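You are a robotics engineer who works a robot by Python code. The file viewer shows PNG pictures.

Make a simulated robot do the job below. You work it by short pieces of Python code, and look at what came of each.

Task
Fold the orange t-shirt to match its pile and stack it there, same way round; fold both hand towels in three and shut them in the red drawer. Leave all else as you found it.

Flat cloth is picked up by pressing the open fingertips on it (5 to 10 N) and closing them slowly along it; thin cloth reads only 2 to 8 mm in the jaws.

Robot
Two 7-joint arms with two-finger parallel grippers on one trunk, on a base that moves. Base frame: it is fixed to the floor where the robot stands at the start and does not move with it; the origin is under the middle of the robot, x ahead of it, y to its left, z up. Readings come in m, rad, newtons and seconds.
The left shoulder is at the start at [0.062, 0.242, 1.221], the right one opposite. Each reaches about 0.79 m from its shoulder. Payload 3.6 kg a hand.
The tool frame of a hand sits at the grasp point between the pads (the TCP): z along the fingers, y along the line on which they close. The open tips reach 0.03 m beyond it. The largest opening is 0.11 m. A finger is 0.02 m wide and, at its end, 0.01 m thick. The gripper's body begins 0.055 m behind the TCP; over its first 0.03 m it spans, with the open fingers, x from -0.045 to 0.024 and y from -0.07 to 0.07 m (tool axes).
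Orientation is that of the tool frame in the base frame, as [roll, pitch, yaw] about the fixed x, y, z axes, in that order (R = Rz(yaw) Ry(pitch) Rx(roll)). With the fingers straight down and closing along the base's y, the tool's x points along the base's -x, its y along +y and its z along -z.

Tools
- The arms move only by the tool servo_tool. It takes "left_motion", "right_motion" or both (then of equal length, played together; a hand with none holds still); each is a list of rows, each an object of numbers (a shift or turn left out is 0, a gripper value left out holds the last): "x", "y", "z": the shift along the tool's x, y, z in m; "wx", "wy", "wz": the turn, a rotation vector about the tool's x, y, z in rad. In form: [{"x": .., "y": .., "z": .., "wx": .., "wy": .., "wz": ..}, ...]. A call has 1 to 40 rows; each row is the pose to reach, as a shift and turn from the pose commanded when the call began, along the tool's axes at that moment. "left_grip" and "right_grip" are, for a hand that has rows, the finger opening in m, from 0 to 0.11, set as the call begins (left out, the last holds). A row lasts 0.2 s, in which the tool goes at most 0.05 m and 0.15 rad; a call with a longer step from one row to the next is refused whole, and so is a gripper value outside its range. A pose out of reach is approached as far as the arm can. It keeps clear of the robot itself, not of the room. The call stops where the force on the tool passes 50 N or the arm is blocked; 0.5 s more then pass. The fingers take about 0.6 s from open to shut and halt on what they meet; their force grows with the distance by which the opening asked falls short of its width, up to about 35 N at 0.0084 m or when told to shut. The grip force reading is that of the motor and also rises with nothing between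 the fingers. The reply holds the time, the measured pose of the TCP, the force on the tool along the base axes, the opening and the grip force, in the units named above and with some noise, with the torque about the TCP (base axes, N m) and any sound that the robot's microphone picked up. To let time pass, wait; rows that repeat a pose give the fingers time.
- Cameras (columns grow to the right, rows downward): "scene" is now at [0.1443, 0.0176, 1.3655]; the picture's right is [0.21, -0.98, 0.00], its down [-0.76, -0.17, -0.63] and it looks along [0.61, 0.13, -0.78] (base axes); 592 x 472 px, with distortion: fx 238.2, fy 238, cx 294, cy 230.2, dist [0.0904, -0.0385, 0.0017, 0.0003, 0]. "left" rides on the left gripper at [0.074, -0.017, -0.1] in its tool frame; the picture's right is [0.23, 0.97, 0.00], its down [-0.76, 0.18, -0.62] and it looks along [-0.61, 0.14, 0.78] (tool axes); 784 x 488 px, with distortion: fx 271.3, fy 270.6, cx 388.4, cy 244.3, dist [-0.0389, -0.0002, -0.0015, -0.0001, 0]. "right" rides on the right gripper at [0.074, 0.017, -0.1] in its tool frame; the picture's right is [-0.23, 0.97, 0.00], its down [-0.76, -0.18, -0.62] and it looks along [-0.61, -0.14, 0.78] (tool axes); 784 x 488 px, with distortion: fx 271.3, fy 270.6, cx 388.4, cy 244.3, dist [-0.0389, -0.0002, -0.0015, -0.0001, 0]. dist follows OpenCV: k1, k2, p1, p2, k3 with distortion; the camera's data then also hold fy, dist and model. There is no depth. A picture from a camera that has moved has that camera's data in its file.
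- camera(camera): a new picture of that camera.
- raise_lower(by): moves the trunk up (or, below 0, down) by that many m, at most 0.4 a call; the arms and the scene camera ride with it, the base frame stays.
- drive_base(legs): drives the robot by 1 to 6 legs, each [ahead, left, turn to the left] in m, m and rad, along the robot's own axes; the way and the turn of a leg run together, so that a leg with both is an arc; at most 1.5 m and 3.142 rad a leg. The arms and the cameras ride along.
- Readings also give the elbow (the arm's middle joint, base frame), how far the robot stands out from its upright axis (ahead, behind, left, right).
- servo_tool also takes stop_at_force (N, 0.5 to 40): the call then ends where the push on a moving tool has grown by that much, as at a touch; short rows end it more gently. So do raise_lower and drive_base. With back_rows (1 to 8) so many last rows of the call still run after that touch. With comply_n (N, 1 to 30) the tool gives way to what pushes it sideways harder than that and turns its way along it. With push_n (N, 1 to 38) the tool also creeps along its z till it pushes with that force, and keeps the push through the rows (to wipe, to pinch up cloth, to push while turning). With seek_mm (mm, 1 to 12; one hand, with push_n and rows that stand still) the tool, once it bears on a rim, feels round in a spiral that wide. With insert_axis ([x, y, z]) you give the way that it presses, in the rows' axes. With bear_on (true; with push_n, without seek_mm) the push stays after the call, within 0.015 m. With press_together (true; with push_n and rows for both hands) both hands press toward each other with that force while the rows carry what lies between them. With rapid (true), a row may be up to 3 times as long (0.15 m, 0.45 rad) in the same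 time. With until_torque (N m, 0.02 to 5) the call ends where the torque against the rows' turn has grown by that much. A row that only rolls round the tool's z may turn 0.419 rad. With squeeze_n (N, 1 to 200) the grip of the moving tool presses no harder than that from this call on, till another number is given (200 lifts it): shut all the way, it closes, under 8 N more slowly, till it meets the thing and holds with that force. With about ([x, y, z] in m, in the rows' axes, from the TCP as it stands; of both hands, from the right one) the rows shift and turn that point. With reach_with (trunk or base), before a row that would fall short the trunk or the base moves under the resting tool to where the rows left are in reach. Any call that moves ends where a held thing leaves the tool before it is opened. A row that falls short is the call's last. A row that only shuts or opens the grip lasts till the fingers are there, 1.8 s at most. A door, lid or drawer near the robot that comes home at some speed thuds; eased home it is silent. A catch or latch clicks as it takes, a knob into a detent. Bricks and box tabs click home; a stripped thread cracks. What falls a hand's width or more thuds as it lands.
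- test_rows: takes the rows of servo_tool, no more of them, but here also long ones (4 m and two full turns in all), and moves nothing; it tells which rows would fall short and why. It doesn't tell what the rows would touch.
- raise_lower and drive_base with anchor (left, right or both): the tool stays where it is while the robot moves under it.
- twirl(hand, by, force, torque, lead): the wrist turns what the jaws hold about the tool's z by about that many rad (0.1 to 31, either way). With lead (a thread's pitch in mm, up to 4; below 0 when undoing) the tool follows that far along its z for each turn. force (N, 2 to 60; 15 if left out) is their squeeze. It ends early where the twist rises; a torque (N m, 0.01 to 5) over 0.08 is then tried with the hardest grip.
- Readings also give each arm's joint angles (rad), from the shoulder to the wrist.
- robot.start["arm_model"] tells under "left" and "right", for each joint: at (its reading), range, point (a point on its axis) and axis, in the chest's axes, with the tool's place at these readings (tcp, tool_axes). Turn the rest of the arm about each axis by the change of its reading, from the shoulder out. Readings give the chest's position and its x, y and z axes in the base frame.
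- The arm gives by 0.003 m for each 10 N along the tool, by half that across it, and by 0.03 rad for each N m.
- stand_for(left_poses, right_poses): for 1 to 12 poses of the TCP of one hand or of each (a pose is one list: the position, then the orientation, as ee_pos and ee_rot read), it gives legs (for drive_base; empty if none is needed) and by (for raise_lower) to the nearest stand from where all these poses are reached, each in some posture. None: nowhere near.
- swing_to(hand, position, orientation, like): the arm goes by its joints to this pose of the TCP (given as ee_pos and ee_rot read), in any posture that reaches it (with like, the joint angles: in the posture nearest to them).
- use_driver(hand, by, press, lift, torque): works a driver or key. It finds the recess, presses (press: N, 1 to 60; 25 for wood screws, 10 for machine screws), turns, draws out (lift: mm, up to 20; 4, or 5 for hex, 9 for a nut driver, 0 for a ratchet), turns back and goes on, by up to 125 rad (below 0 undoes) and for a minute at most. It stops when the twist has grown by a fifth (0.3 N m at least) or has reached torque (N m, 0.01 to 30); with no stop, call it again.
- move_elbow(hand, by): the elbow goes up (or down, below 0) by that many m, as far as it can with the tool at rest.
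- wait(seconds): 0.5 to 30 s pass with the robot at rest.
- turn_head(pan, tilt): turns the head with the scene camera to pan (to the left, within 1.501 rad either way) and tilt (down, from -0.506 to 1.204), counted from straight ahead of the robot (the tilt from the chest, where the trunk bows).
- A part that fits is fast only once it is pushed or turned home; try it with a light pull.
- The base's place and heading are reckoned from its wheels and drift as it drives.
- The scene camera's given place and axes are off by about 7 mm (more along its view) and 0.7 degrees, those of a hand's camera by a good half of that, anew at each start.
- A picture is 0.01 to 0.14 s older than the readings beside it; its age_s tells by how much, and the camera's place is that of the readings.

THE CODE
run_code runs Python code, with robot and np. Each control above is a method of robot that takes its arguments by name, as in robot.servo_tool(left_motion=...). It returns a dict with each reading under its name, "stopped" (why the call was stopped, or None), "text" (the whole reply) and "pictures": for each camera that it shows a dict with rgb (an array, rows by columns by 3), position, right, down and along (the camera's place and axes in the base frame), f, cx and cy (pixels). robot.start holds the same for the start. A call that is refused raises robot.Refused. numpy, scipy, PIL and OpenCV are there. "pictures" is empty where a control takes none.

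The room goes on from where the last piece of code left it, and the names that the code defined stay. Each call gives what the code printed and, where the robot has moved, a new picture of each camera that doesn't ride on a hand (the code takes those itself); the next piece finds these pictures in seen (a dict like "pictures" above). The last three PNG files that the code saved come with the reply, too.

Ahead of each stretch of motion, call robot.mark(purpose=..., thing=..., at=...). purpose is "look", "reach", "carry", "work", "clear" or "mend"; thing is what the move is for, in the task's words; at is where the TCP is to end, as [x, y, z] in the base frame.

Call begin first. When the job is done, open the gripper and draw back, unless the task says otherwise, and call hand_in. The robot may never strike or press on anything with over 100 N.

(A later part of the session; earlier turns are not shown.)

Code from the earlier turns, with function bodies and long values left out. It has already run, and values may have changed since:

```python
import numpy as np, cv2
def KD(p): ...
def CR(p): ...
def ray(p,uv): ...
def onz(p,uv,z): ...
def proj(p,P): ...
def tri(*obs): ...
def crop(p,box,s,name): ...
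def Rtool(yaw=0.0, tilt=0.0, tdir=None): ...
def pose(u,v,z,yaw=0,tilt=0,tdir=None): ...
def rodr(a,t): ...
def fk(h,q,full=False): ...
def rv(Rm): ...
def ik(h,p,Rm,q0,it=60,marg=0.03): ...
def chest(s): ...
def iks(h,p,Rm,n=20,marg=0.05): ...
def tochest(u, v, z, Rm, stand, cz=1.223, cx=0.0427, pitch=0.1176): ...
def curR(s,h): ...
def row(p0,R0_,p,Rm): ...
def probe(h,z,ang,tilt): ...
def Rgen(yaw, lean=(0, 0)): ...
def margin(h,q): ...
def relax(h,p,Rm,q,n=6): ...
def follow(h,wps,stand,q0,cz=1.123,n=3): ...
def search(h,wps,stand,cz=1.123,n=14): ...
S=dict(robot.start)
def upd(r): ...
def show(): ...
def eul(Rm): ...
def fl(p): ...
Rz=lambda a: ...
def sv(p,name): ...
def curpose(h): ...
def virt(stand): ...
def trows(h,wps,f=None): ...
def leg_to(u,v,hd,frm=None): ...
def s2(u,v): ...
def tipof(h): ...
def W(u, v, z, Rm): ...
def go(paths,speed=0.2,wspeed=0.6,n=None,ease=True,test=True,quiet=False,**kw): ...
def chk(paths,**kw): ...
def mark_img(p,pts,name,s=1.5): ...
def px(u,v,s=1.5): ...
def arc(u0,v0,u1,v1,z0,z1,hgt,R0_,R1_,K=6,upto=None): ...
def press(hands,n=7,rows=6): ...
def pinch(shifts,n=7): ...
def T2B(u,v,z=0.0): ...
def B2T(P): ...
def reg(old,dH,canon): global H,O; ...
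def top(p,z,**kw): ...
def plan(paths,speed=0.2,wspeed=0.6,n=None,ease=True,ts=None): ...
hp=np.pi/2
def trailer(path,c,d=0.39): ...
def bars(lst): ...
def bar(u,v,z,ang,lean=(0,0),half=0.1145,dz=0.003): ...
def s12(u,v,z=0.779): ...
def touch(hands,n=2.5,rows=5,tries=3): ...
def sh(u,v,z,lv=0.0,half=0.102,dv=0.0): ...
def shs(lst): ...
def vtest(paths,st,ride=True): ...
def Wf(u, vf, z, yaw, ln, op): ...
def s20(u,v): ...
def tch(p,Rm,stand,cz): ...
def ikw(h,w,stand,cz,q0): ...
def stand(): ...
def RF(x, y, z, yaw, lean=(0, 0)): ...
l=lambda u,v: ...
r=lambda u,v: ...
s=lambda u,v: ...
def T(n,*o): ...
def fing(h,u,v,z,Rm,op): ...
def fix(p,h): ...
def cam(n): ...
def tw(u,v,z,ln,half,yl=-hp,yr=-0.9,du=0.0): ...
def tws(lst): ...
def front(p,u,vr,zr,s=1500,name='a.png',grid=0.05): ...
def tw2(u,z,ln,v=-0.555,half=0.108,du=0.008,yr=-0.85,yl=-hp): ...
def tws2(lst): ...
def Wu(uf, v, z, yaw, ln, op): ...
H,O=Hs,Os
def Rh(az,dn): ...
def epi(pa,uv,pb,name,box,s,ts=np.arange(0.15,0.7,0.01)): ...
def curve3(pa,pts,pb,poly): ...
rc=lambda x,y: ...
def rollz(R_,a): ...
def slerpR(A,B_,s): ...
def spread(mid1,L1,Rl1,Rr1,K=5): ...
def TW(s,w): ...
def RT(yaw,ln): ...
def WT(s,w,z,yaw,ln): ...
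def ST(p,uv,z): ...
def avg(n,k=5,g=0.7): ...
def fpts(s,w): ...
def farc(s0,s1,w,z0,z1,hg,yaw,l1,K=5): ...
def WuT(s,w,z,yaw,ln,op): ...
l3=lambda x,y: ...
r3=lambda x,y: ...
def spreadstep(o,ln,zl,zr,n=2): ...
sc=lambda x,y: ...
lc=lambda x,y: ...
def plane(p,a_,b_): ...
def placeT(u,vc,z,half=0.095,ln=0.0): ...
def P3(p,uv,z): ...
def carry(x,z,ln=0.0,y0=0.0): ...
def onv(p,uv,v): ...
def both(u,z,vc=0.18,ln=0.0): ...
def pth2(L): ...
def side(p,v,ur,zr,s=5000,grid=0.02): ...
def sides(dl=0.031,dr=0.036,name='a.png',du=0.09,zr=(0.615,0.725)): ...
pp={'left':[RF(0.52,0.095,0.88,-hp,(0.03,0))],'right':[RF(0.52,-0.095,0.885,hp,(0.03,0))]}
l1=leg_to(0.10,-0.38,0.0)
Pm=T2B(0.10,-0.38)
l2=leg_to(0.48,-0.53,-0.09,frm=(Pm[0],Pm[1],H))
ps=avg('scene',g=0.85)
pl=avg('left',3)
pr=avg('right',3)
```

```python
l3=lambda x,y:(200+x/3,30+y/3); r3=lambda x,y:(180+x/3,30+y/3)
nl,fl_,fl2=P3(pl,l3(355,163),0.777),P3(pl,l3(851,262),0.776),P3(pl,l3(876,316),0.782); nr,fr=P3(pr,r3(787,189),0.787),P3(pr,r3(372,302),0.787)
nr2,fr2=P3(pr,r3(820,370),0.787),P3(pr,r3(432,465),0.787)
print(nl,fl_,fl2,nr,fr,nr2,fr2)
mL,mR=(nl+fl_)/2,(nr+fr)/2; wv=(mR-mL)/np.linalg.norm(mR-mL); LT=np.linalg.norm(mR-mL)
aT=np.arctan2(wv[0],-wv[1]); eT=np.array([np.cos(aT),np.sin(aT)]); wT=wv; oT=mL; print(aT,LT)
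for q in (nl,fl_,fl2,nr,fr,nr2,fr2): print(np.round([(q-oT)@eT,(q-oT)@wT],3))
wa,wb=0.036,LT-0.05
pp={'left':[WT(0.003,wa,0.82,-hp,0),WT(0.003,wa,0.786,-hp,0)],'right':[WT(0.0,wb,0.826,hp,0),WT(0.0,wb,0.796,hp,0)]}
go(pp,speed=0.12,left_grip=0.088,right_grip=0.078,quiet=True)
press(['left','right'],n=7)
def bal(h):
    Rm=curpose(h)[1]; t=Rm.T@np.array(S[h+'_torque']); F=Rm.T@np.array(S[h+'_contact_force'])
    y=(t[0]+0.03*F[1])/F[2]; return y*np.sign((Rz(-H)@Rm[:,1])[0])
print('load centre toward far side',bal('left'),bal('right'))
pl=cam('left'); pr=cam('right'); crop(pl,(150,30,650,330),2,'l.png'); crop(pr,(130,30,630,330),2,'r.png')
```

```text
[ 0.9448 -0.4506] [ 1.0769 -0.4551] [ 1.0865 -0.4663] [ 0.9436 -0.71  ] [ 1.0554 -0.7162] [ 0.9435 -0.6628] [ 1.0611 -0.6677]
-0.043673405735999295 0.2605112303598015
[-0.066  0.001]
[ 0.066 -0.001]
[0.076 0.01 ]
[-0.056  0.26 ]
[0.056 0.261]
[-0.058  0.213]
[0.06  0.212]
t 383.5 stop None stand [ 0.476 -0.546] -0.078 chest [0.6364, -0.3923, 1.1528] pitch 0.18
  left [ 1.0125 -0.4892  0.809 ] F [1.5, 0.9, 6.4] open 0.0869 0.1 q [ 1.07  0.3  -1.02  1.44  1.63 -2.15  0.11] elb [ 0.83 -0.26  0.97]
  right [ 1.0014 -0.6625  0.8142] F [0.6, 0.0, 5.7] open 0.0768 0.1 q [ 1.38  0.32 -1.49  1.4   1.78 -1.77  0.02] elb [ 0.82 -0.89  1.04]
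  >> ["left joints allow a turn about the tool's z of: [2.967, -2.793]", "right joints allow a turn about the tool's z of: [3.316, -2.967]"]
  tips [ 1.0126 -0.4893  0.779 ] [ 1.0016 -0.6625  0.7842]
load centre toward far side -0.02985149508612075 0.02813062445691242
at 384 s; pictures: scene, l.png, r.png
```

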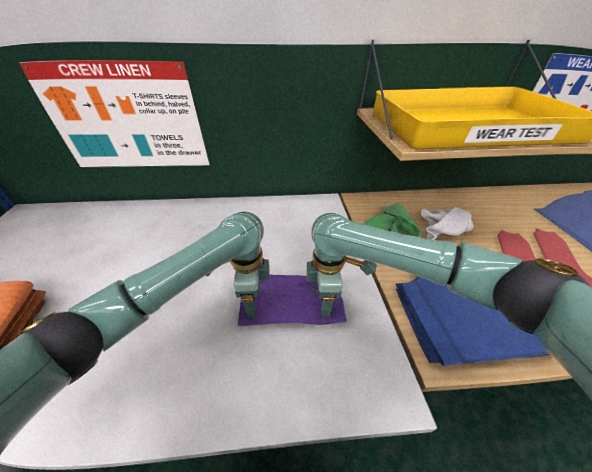

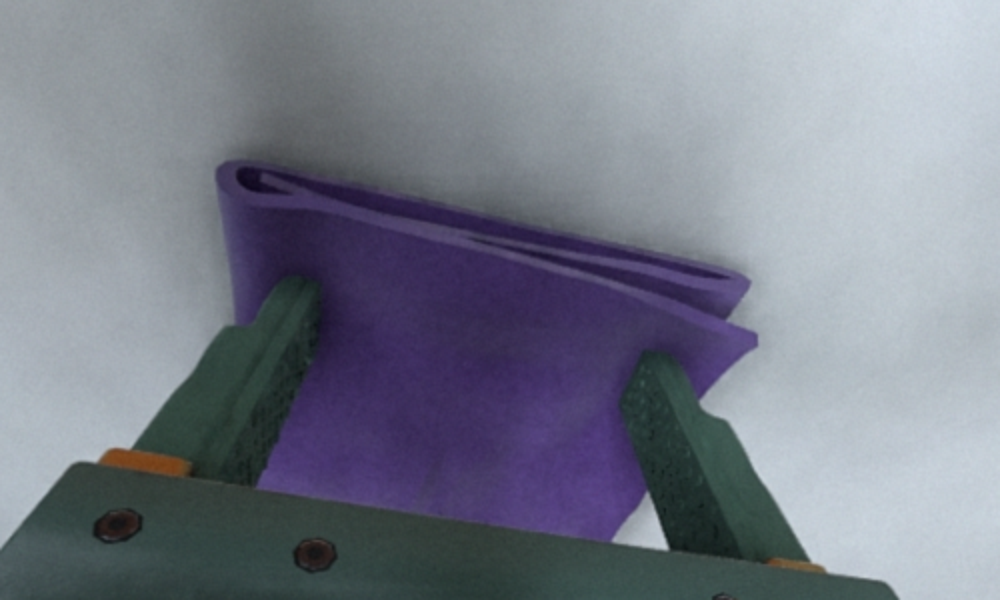

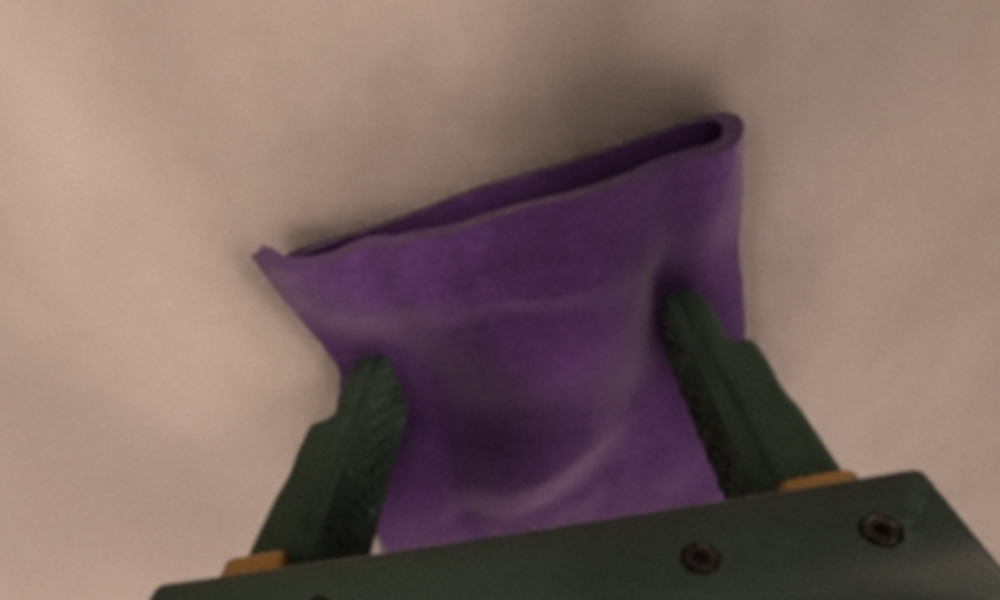

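```python
robot.mark(purpose='work',thing='purple hand towel',at=fl(S['left_ee_pos']))
upd(robot.servo_tool(left_motion=[{'z':0}]*6,right_motion=[{'z':0}]*6,left_grip=0.0,right_grip=0.0,push_n=7,squeeze_n=12)); show(); print(tipof('left'),tipof('right'))
pl=cam('left'); pr=cam('right'); crop(pl,(200,30,600,330),3,'l.png'); crop(pr,(180,30,580,330),3,'r.png')
sides(dl=0.036,dr=0.048,zr=(0.755,0.865))
```

```text
t 389.8 stop None stand [ 0.476 -0.546] -0.078 chest [0.6364, -0.3923, 1.1528] pitch 0.18
  left [ 1.0125 -0.4894  0.8084] F [1.2, -1.1, 6.6] open 0.0198 10.5 q [ 1.07  0.3  -1.02  1.44  1.63 -2.15  0.11] elb [ 0.83 -0.26  0.97]
  right [ 1.0016 -0.6626  0.8146] F [1.2, 1.8, 7.3] open 0.022 9.9 q [ 1.38  0.33 -1.48  1.4   1.78 -1.77  0.02] elb [ 0.82 -0.89  1.04]
  >> ["left joints allow a turn about the tool's z of: [2.967, -2.793]", "right joints allow a turn about the tool's z of: [3.316, -2.967]"]
[ 1.0126 -0.4896  0.7784] [ 1.0018 -0.6625  0.7846]
at 390 s; pictures: scene, l.png, r.png, a.png
```

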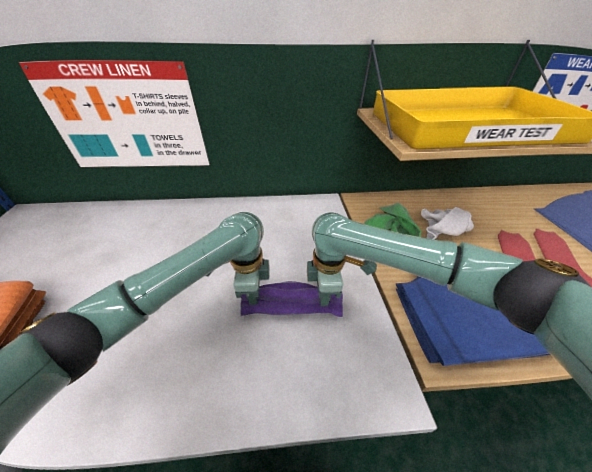

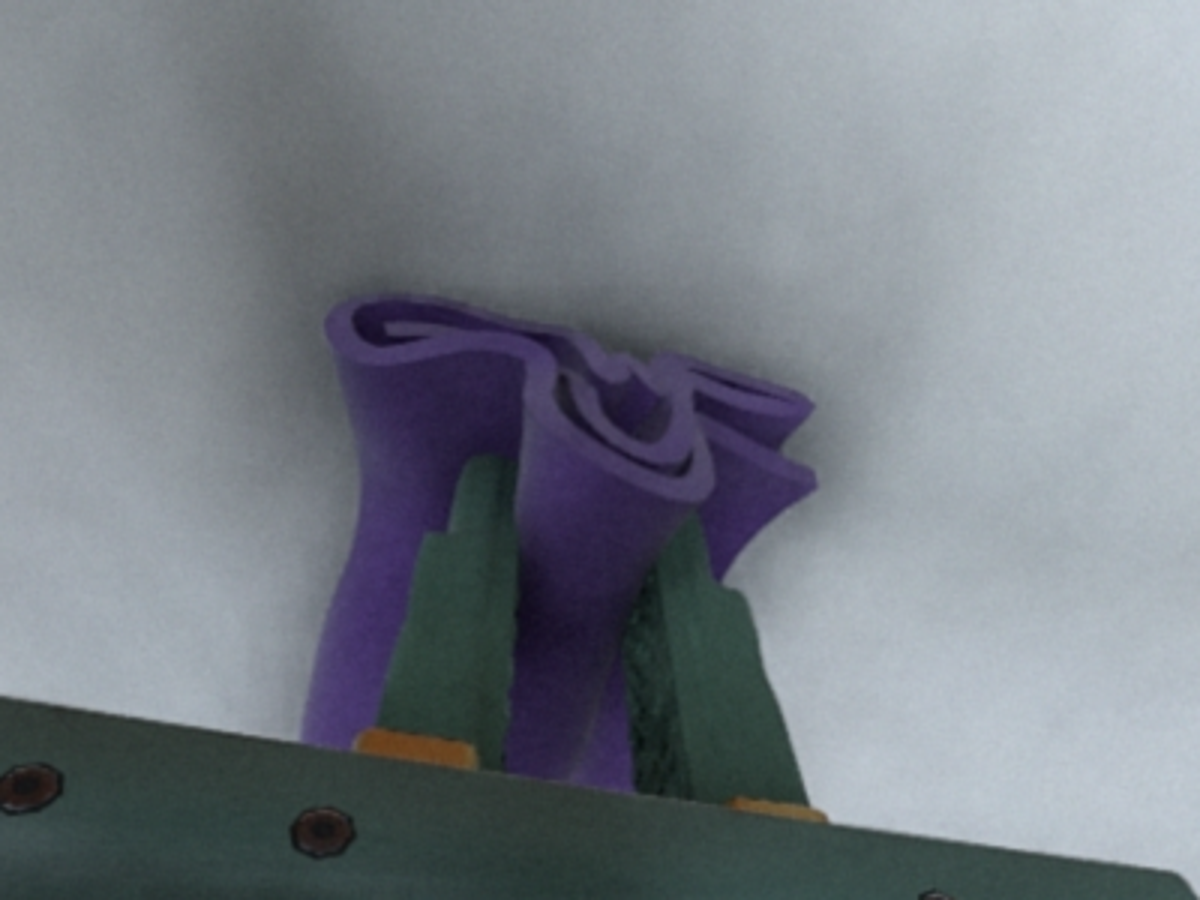

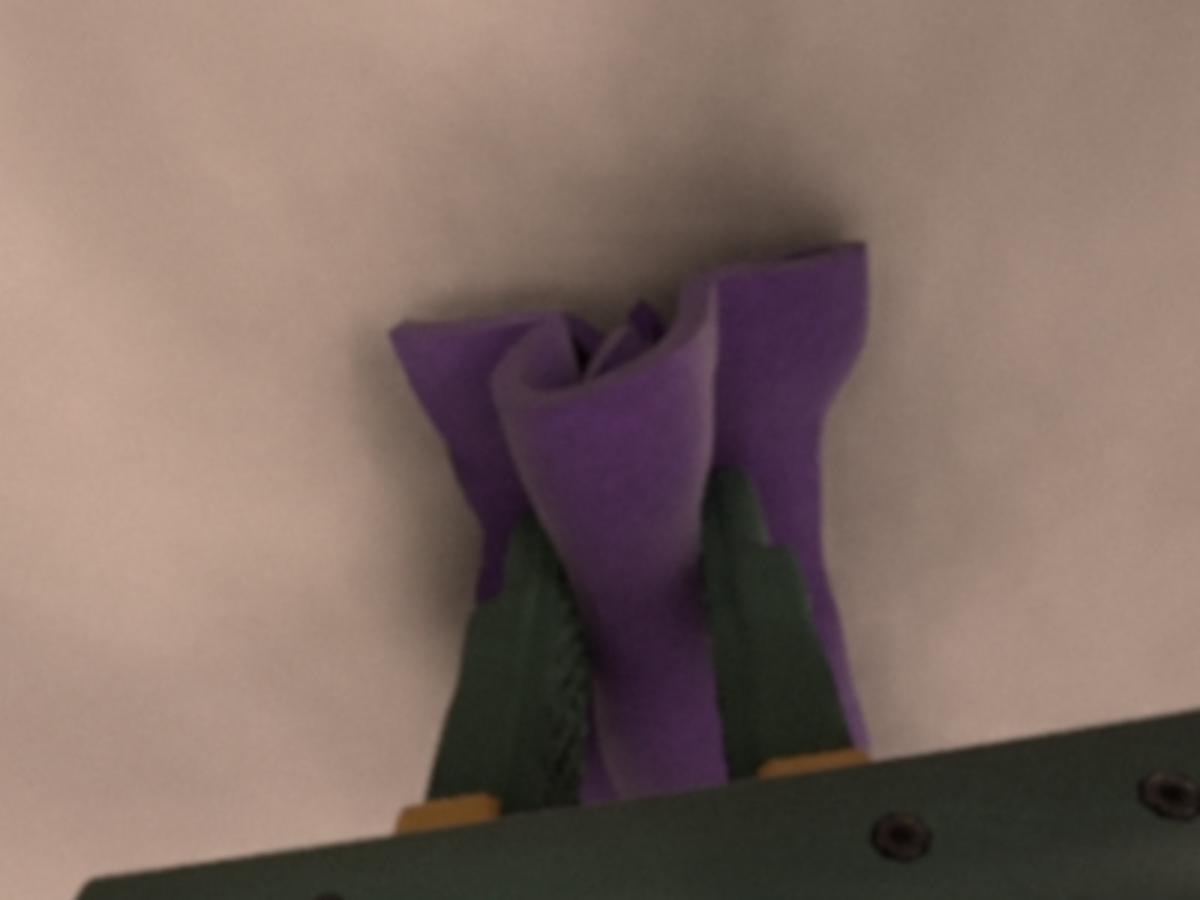

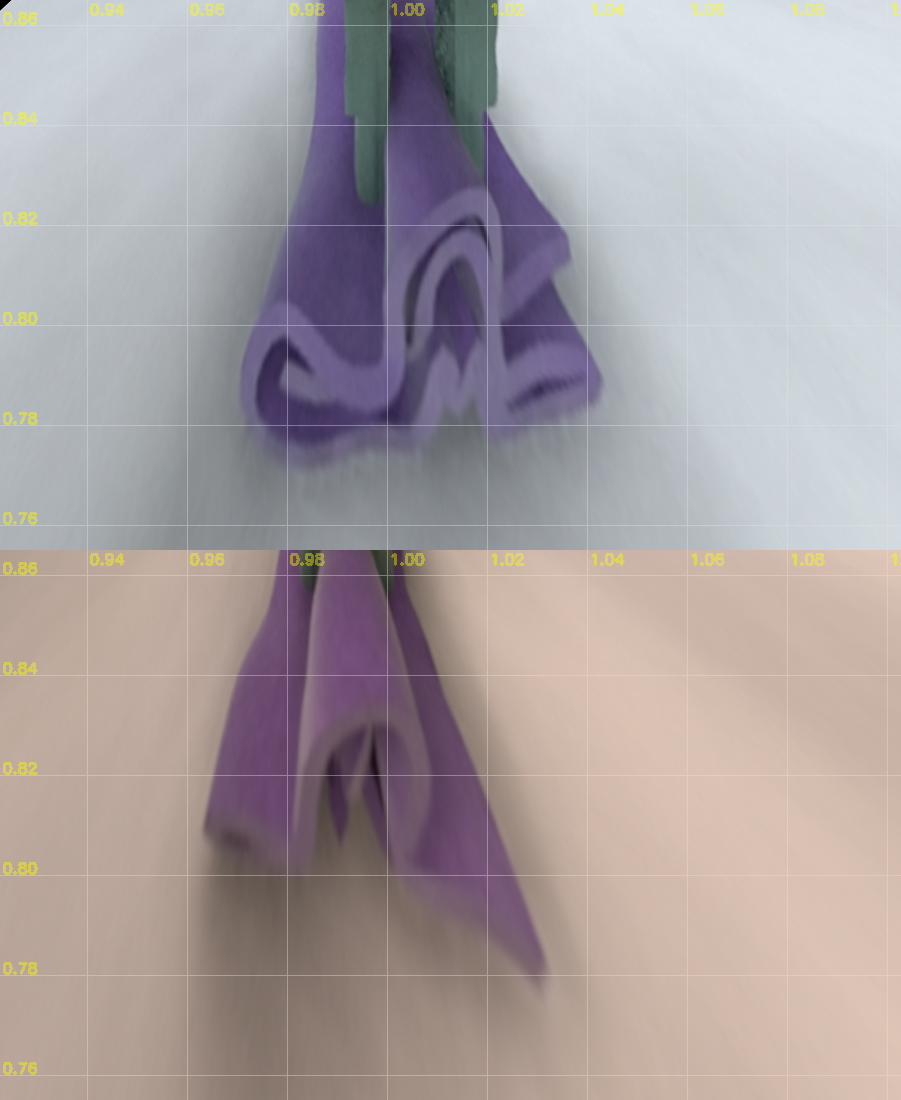

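```python
tl,tr=tipof('left'),tipof('right'); Rl,Rr=curpose('left')[1],curpose('right')[1]; sep=np.linalg.norm((tl-tr)[:2]); print(sep)
robot.mark(purpose='carry',thing='purple hand towel',at=fl(T2B(0.515,0.27,0.68)))
cw=carry(0.47,0.875)
go({'left':[W(*(tl+[0,0,0.045]),Rl)]+cw['left'],'right':[W(*(tr+[0,0,0.045]),Rr)]+cw['right']},speed=0.09)
pl=cam('left'); pr=cam('right'); crop(pl,(200,30,600,330),3,'l.png'); crop(pr,(180,30,580,330),3,'r.png')
sides(dl=0.036,dr=0.048,zr=(0.82,0.93))
```

```text
0.1732502353645392
t 392.0 stop None stand [ 0.476 -0.546] -0.078 chest [0.6375, -0.3922, 1.1521] pitch 0.181
  left [ 0.952  -0.4965  0.9014] F [0.3, -0.4, -0.6] open 0.0187 9.5 q [ 1.28  0.41 -1.17  1.8   2.06 -2.35  0.56] elb [ 0.86 -0.23  1.02]
  right [ 0.9383 -0.6693  0.9072] F [0.2, 0.2, -0.1] open 0.0178 9.7 q [ 1.59  0.48 -1.53  1.81  2.04 -1.92  0.37] elb [ 0.82 -0.93  1.1 ]
  >> ["left joints allow a turn about the tool's z of: [3.84, -3.316]", "right joints allow a turn about the tool's z of: [3.316, -3.84]"]
  tips [ 0.9519 -0.4963  0.8714] [ 0.9381 -0.6695  0.8772]
at 392 s; pictures: scene, l.png, r.png, a.png
```

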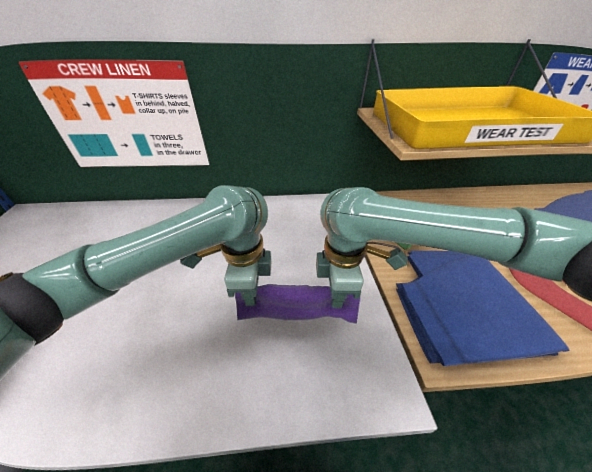

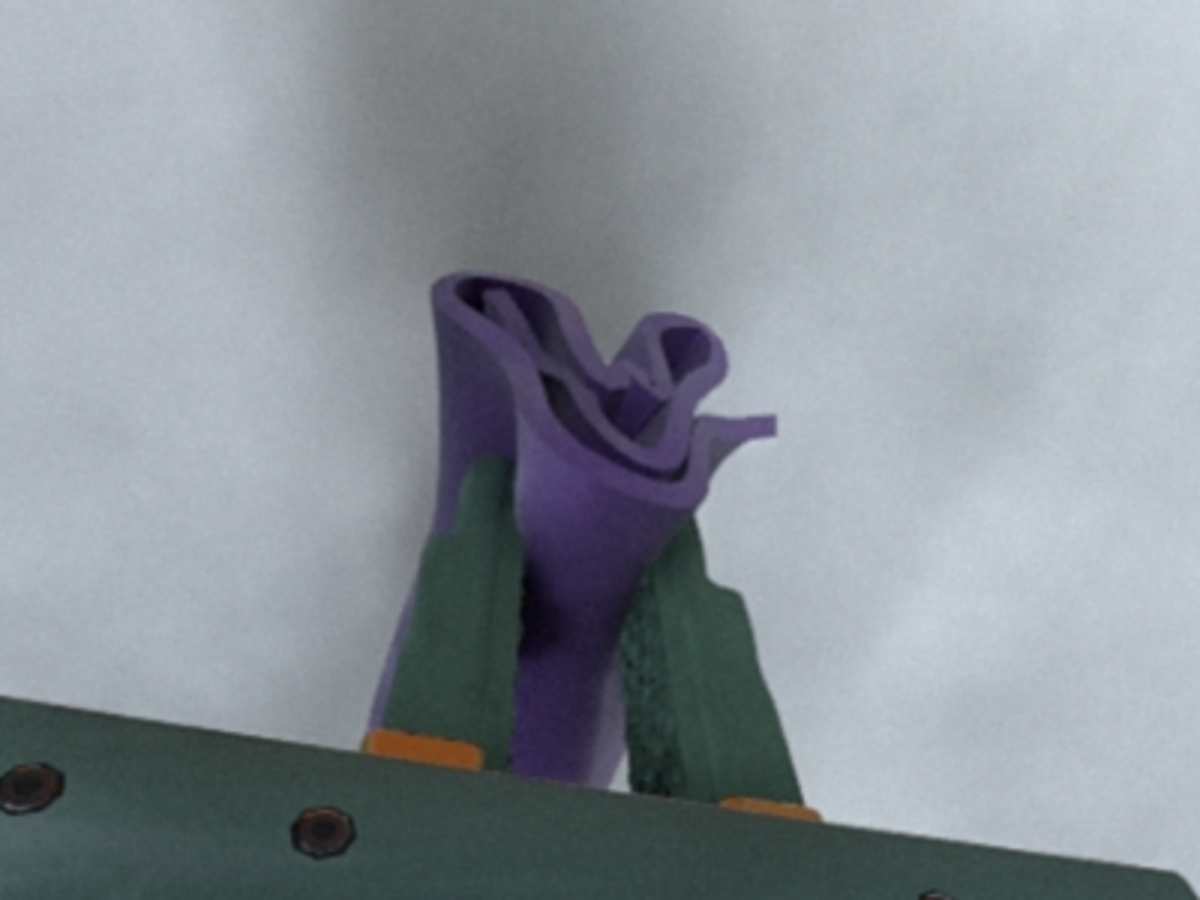

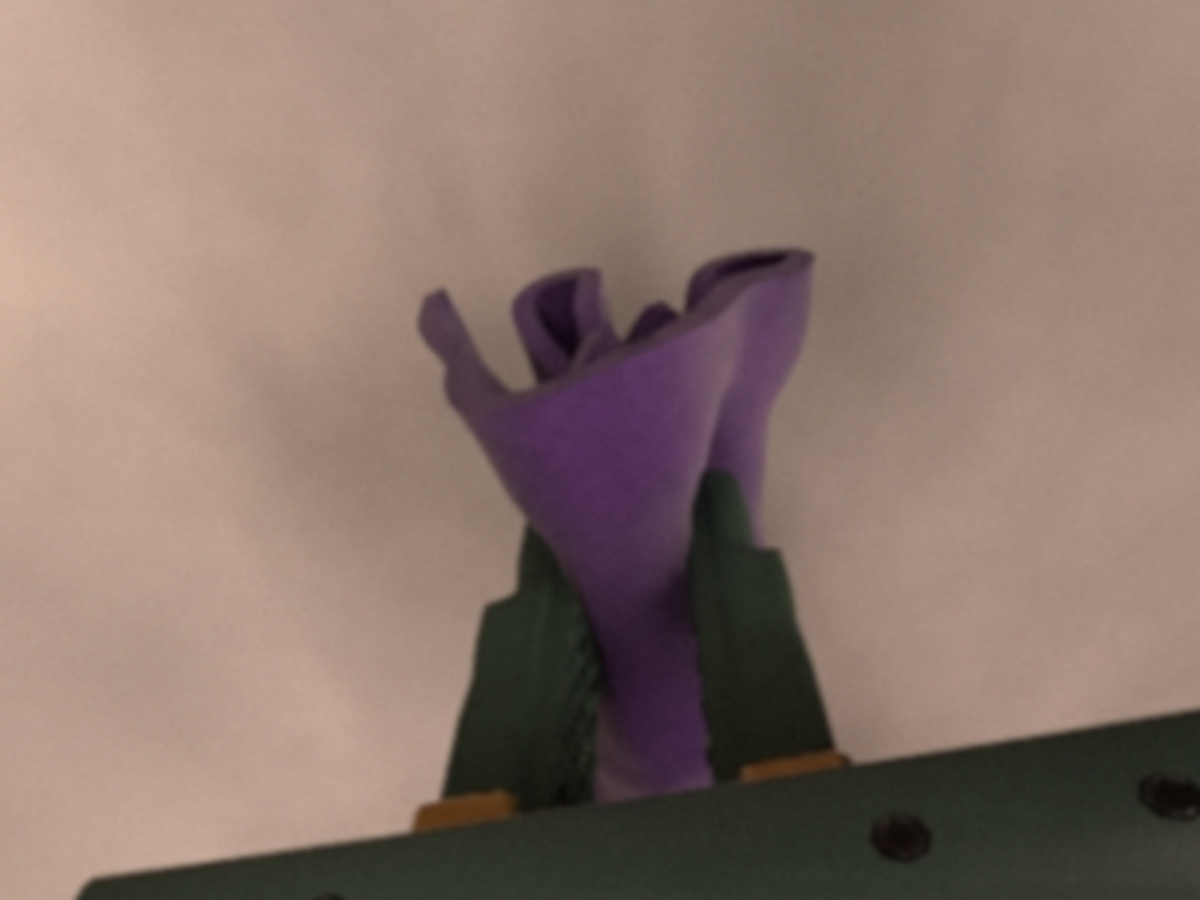

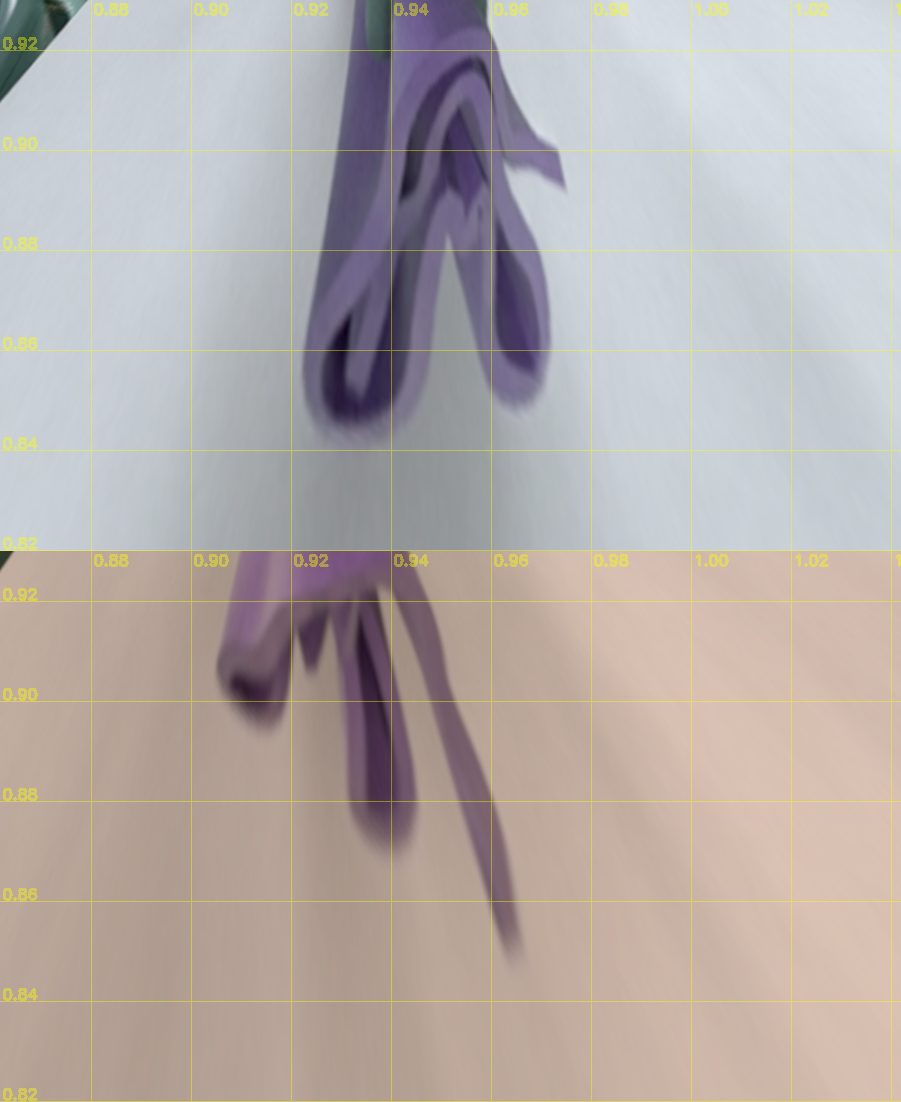

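```python
l1=leg_to(0.08,-0.40,0.0); Pm=T2B(0.08,-0.40)
l2=leg_to(0.07,0.18,0.0,frm=(Pm[0],Pm[1],H)); print(l1,l2)
upd(robot.drive_base(legs=[l1,l2])); show(); print(tipof('left'),tipof('right'))
ps=cam('scene'); pl=cam('left'); pr=cam('right')
top(ps,0.735,ur=(0.3,0.8),vr=(-0.1,0.5),s=1600,grid=0.05,name='a.png'); top(pl,0.648,ur=(0.40,0.82),vr=(-0.05,0.42),s=2000,grid=0.05,name='b.png'); top(pr,0.652,ur=(0.40,0.82),vr=(-0.05,0.42),s=2000,grid=0.05,name='c.png')
```

```text
[-0.4017552439840988, 0.130028933700343, 0.07800000000000001] [-0.010000000000000047, 0.5799999999999998, 0.0]
t 397.8 stop None stand [0.075 0.179] -0.007 chest [0.0951, 0.2404, 1.1522] pitch 0.181
  left [0.5467 0.2626 0.9016] F [0.2, -0.1, -0.8] open 0.0187 9.8 q [ 1.28  0.41 -1.17  1.8   2.06 -2.35  0.56] elb [0.43 0.52 1.02]
  right [0.5455 0.0902 0.9071] F [0.2, 0.2, -0.3] open 0.0176 10.2 q [ 1.59  0.47 -1.53  1.8   2.04 -1.92  0.38] elb [ 0.45 -0.18  1.1 ]
[0.5465 0.2628 0.8716] [0.5454 0.0899 0.8771]
at 398 s; pictures: scene, a.png, b.png, c.png
```

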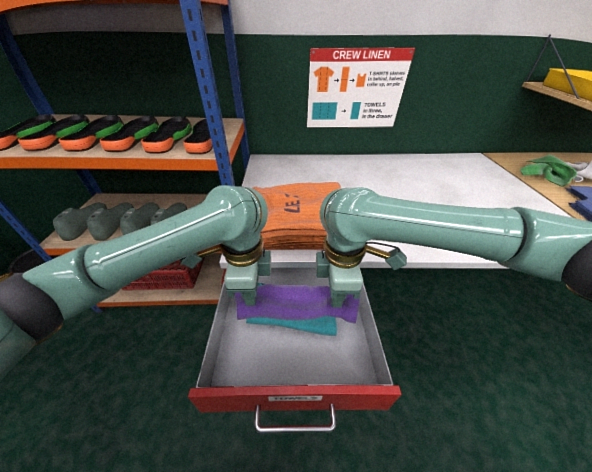

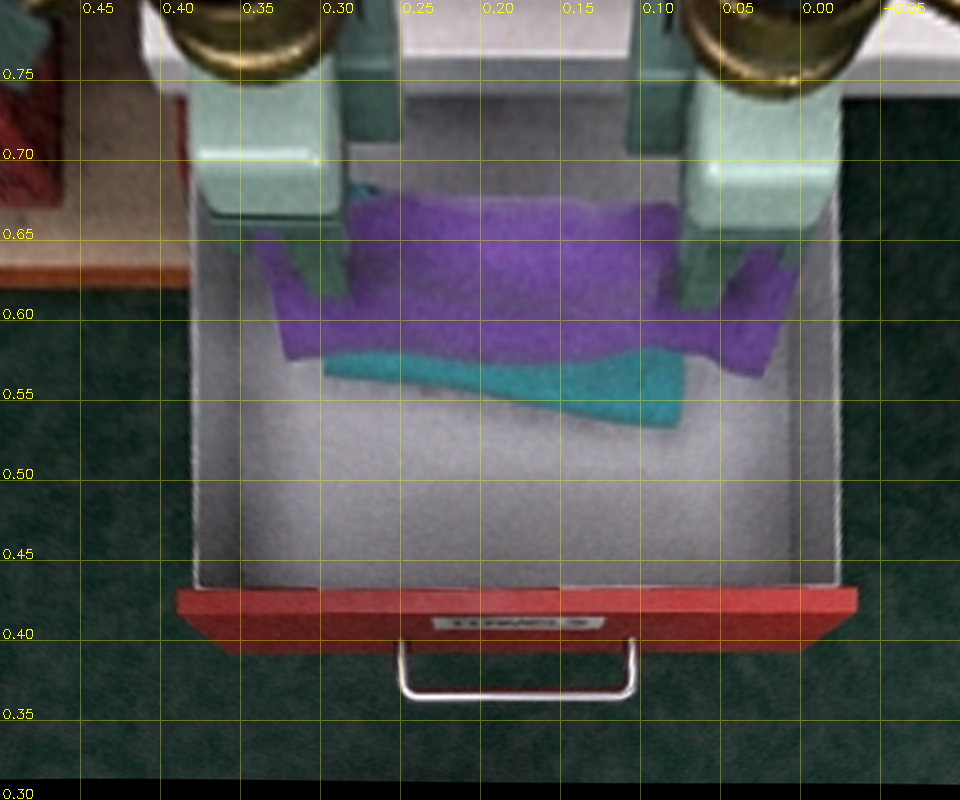

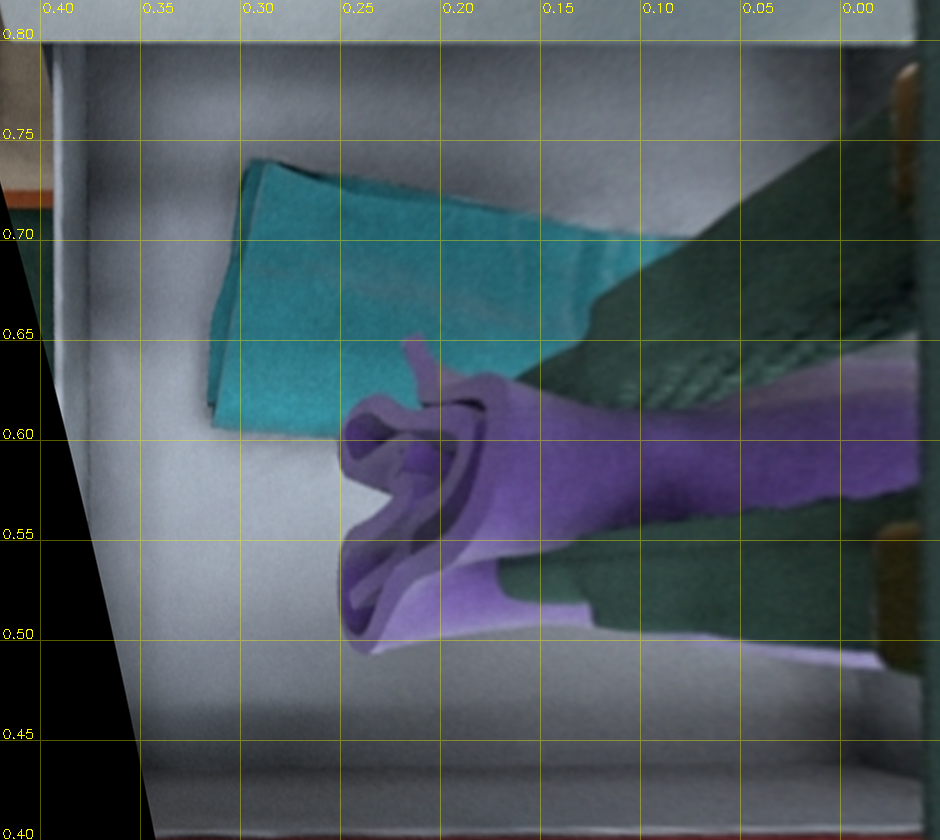

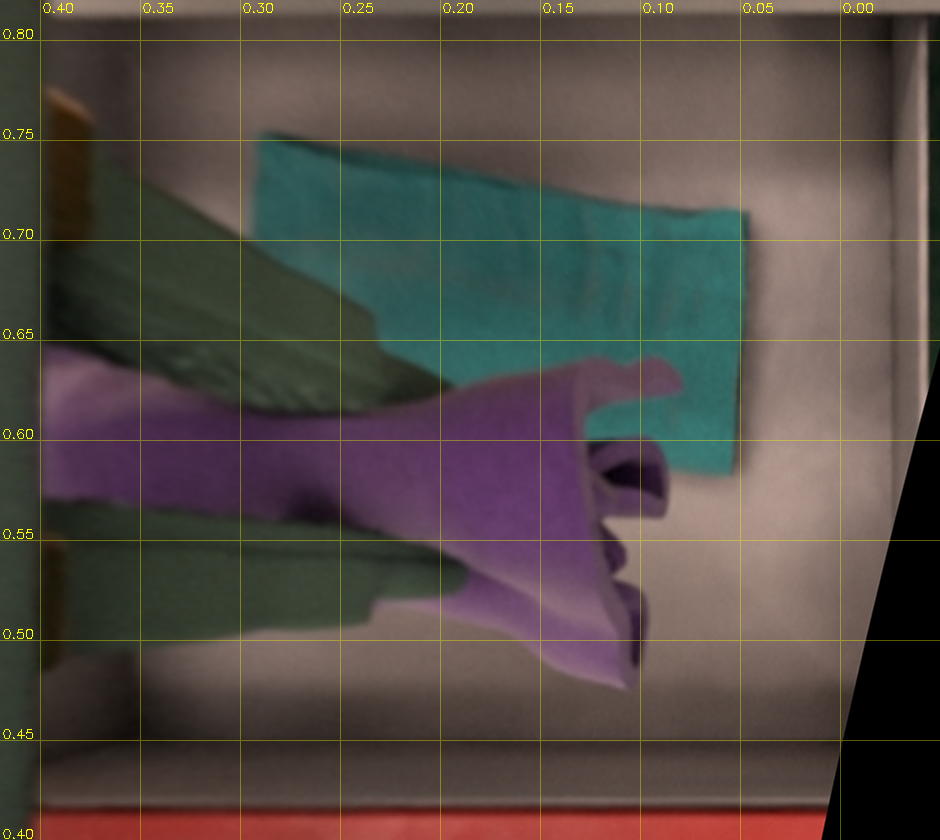

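```python
def two(z,ul=0.523,ur=0.516,vc=0.186,ln=0.0): return W(ul,vc+sep/2,z,Rgen(-hp-0.04,(ln,0))),W(ur,vc-sep/2,z+0.004,Rgen(hp-0.04,(ln,0)))
q=[two(0.76,0.532,0.526),two(0.70),two(0.666)]
pp={'left':[a[0] for a in q],'right':[a[1] for a in q]}
robot.mark(purpose='carry',thing='purple hand towel',at=fl(two(0.652)[0][0]))
go(pp,speed=0.1)
sides(dl=0.036,dr=0.056)
pl=cam('left'); pr=cam('right'); crop(pl,(200,30,600,330),2,'l.png'); crop(pr,(180,30,580,330),2,'r.png')
```

```text
t 400.5 stop None stand [0.075 0.179] -0.007 chest [0.0949, 0.2408, 1.152] pitch 0.181
  left [0.5229 0.2727 0.6965] F [0.2, -0.4, -0.4] open 0.0187 10.2 q [ 0.8   0.35 -1.11  1.56  1.31 -1.9  -0.  ] elb [0.35 0.5  0.91]
  right [0.5153 0.1    0.6997] F [0.2, 0.3, 0.1] open 0.0176 10.1 q [ 1.15  0.38 -1.62  1.56  1.47 -1.57  0.18] elb [ 0.41 -0.15  0.98]
  >> ["left joints allow a turn about the tool's z of: [2.967, -3.491]", "right joints allow a turn about the tool's z of: [2.793, -3.142]"]
  tips [0.5229 0.2727 0.6665] [0.5153 0.0999 0.6697]
at 401 s; pictures: scene, a.png, l.png, r.png
```

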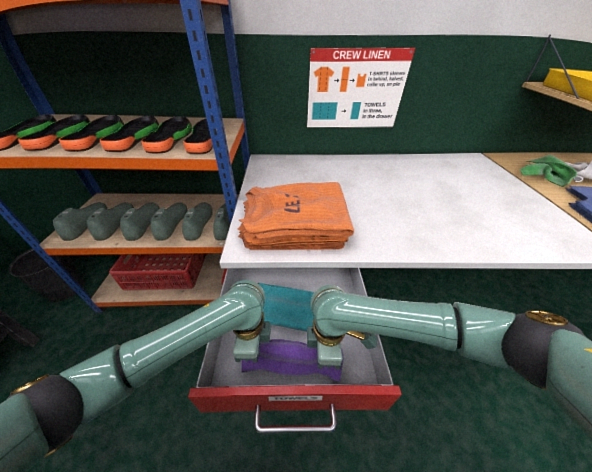

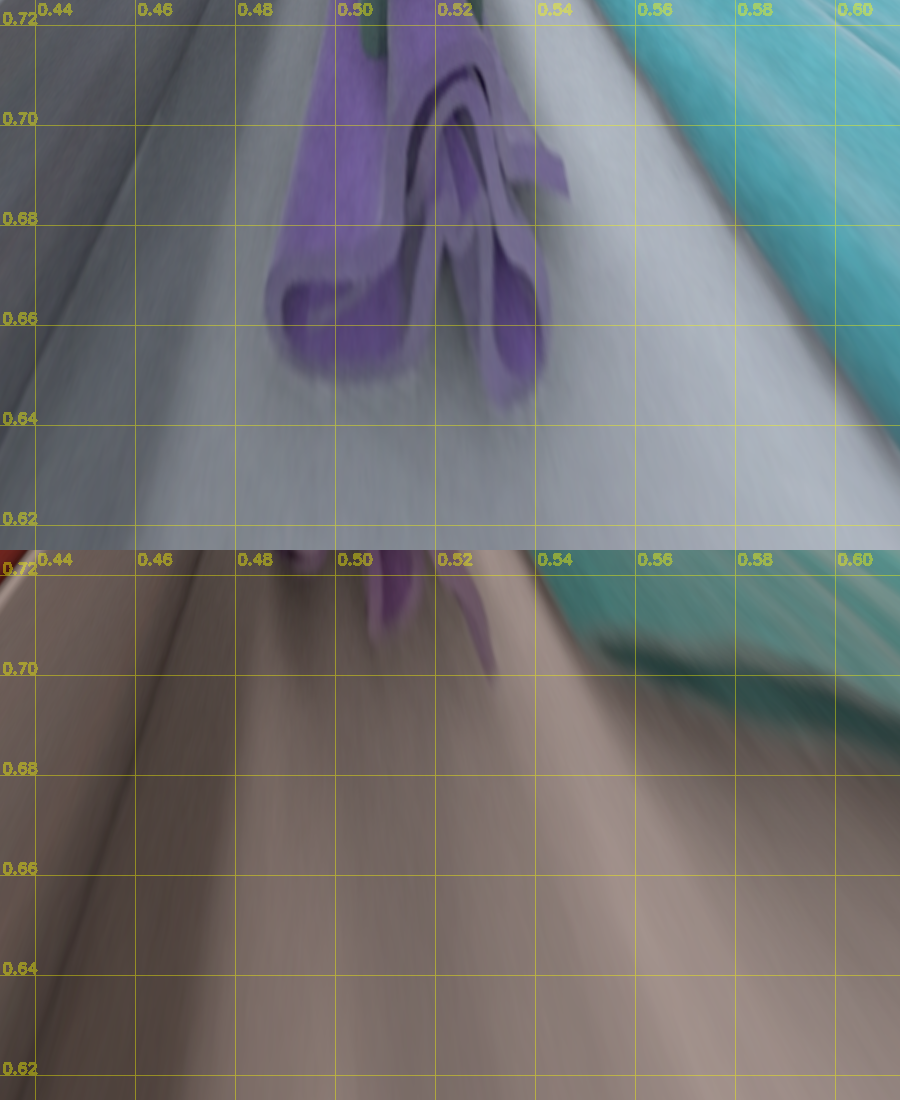

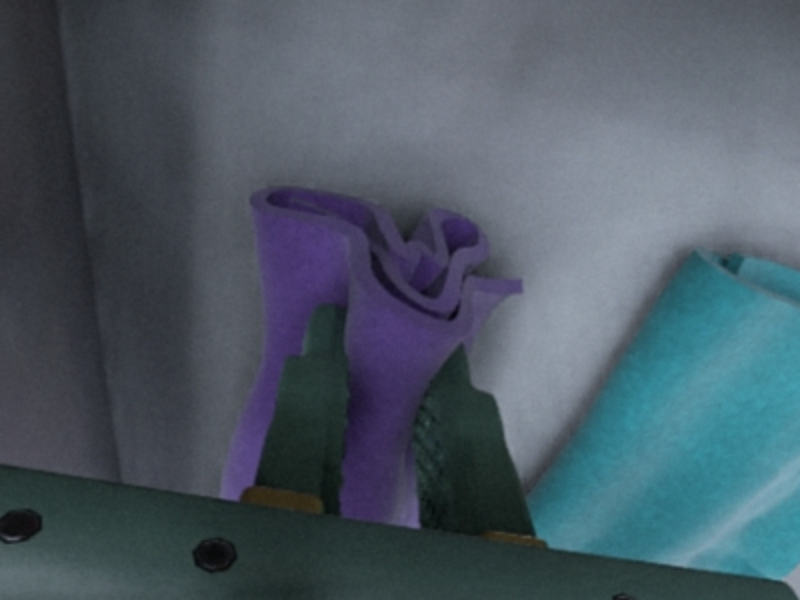

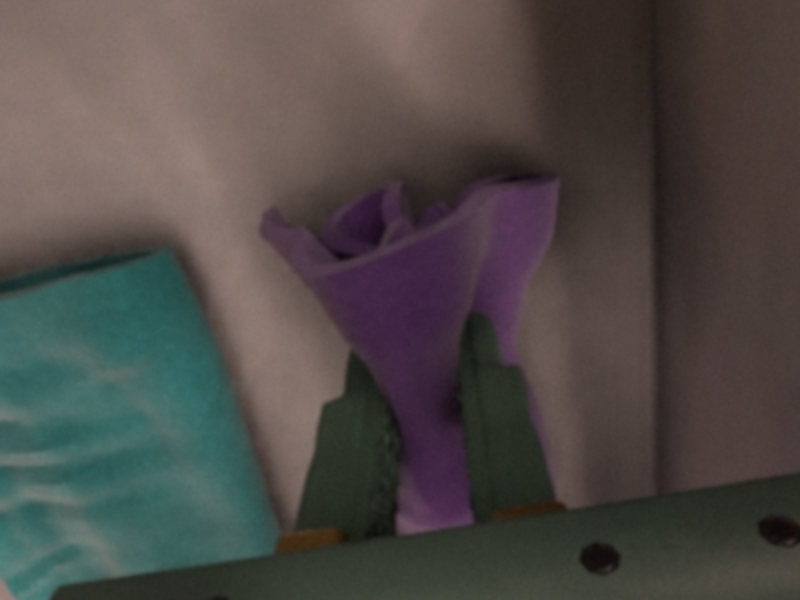

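```python
a=two(0.6655,0.512,0.504,ln=0.12)
go({'left':[a[0]],'right':[a[1]]},n=3,quiet=True)
sides(dl=0.036,dr=0.048,name='b.png')
robot.mark(purpose='clear',thing='purple hand towel',at=fl(S['left_ee_pos']))
upd(robot.servo_tool(left_motion=[{'z':0}],right_motion=[{'z':0}],left_grip=0.06,right_grip=0.056)); show()
pl=cam('left'); pr=cam('right'); crop(pl,(200,30,600,330),3,'l.png'); crop(pr,(180,30,580,330),3,'r.png')
```

```text
t 403.1 stop None stand [0.075 0.179] -0.007 chest [0.0949, 0.2408, 1.1519] pitch 0.181
  left [0.5088 0.2726 0.6955] F [0.0, 0.0, -0.3] open 0.0598 0.1 q [ 0.74  0.4  -1.14  1.69  1.15 -1.85  0.05] elb [0.33 0.52 0.9 ]
  right [0.5016 0.0986 0.6989] F [0.3, 0.1, 0.0] open 0.0557 0.2 q [ 1.13  0.43 -1.65  1.7   1.28 -1.56  0.32] elb [ 0.4  -0.17  0.97]
  >> ["left joints allow a turn about the tool's z of: [3.142, -3.316]", "right joints allow a turn about the tool's z of: [2.793, -3.491]"]
at 403 s; pictures: scene, b.png, l.png, r.png
```

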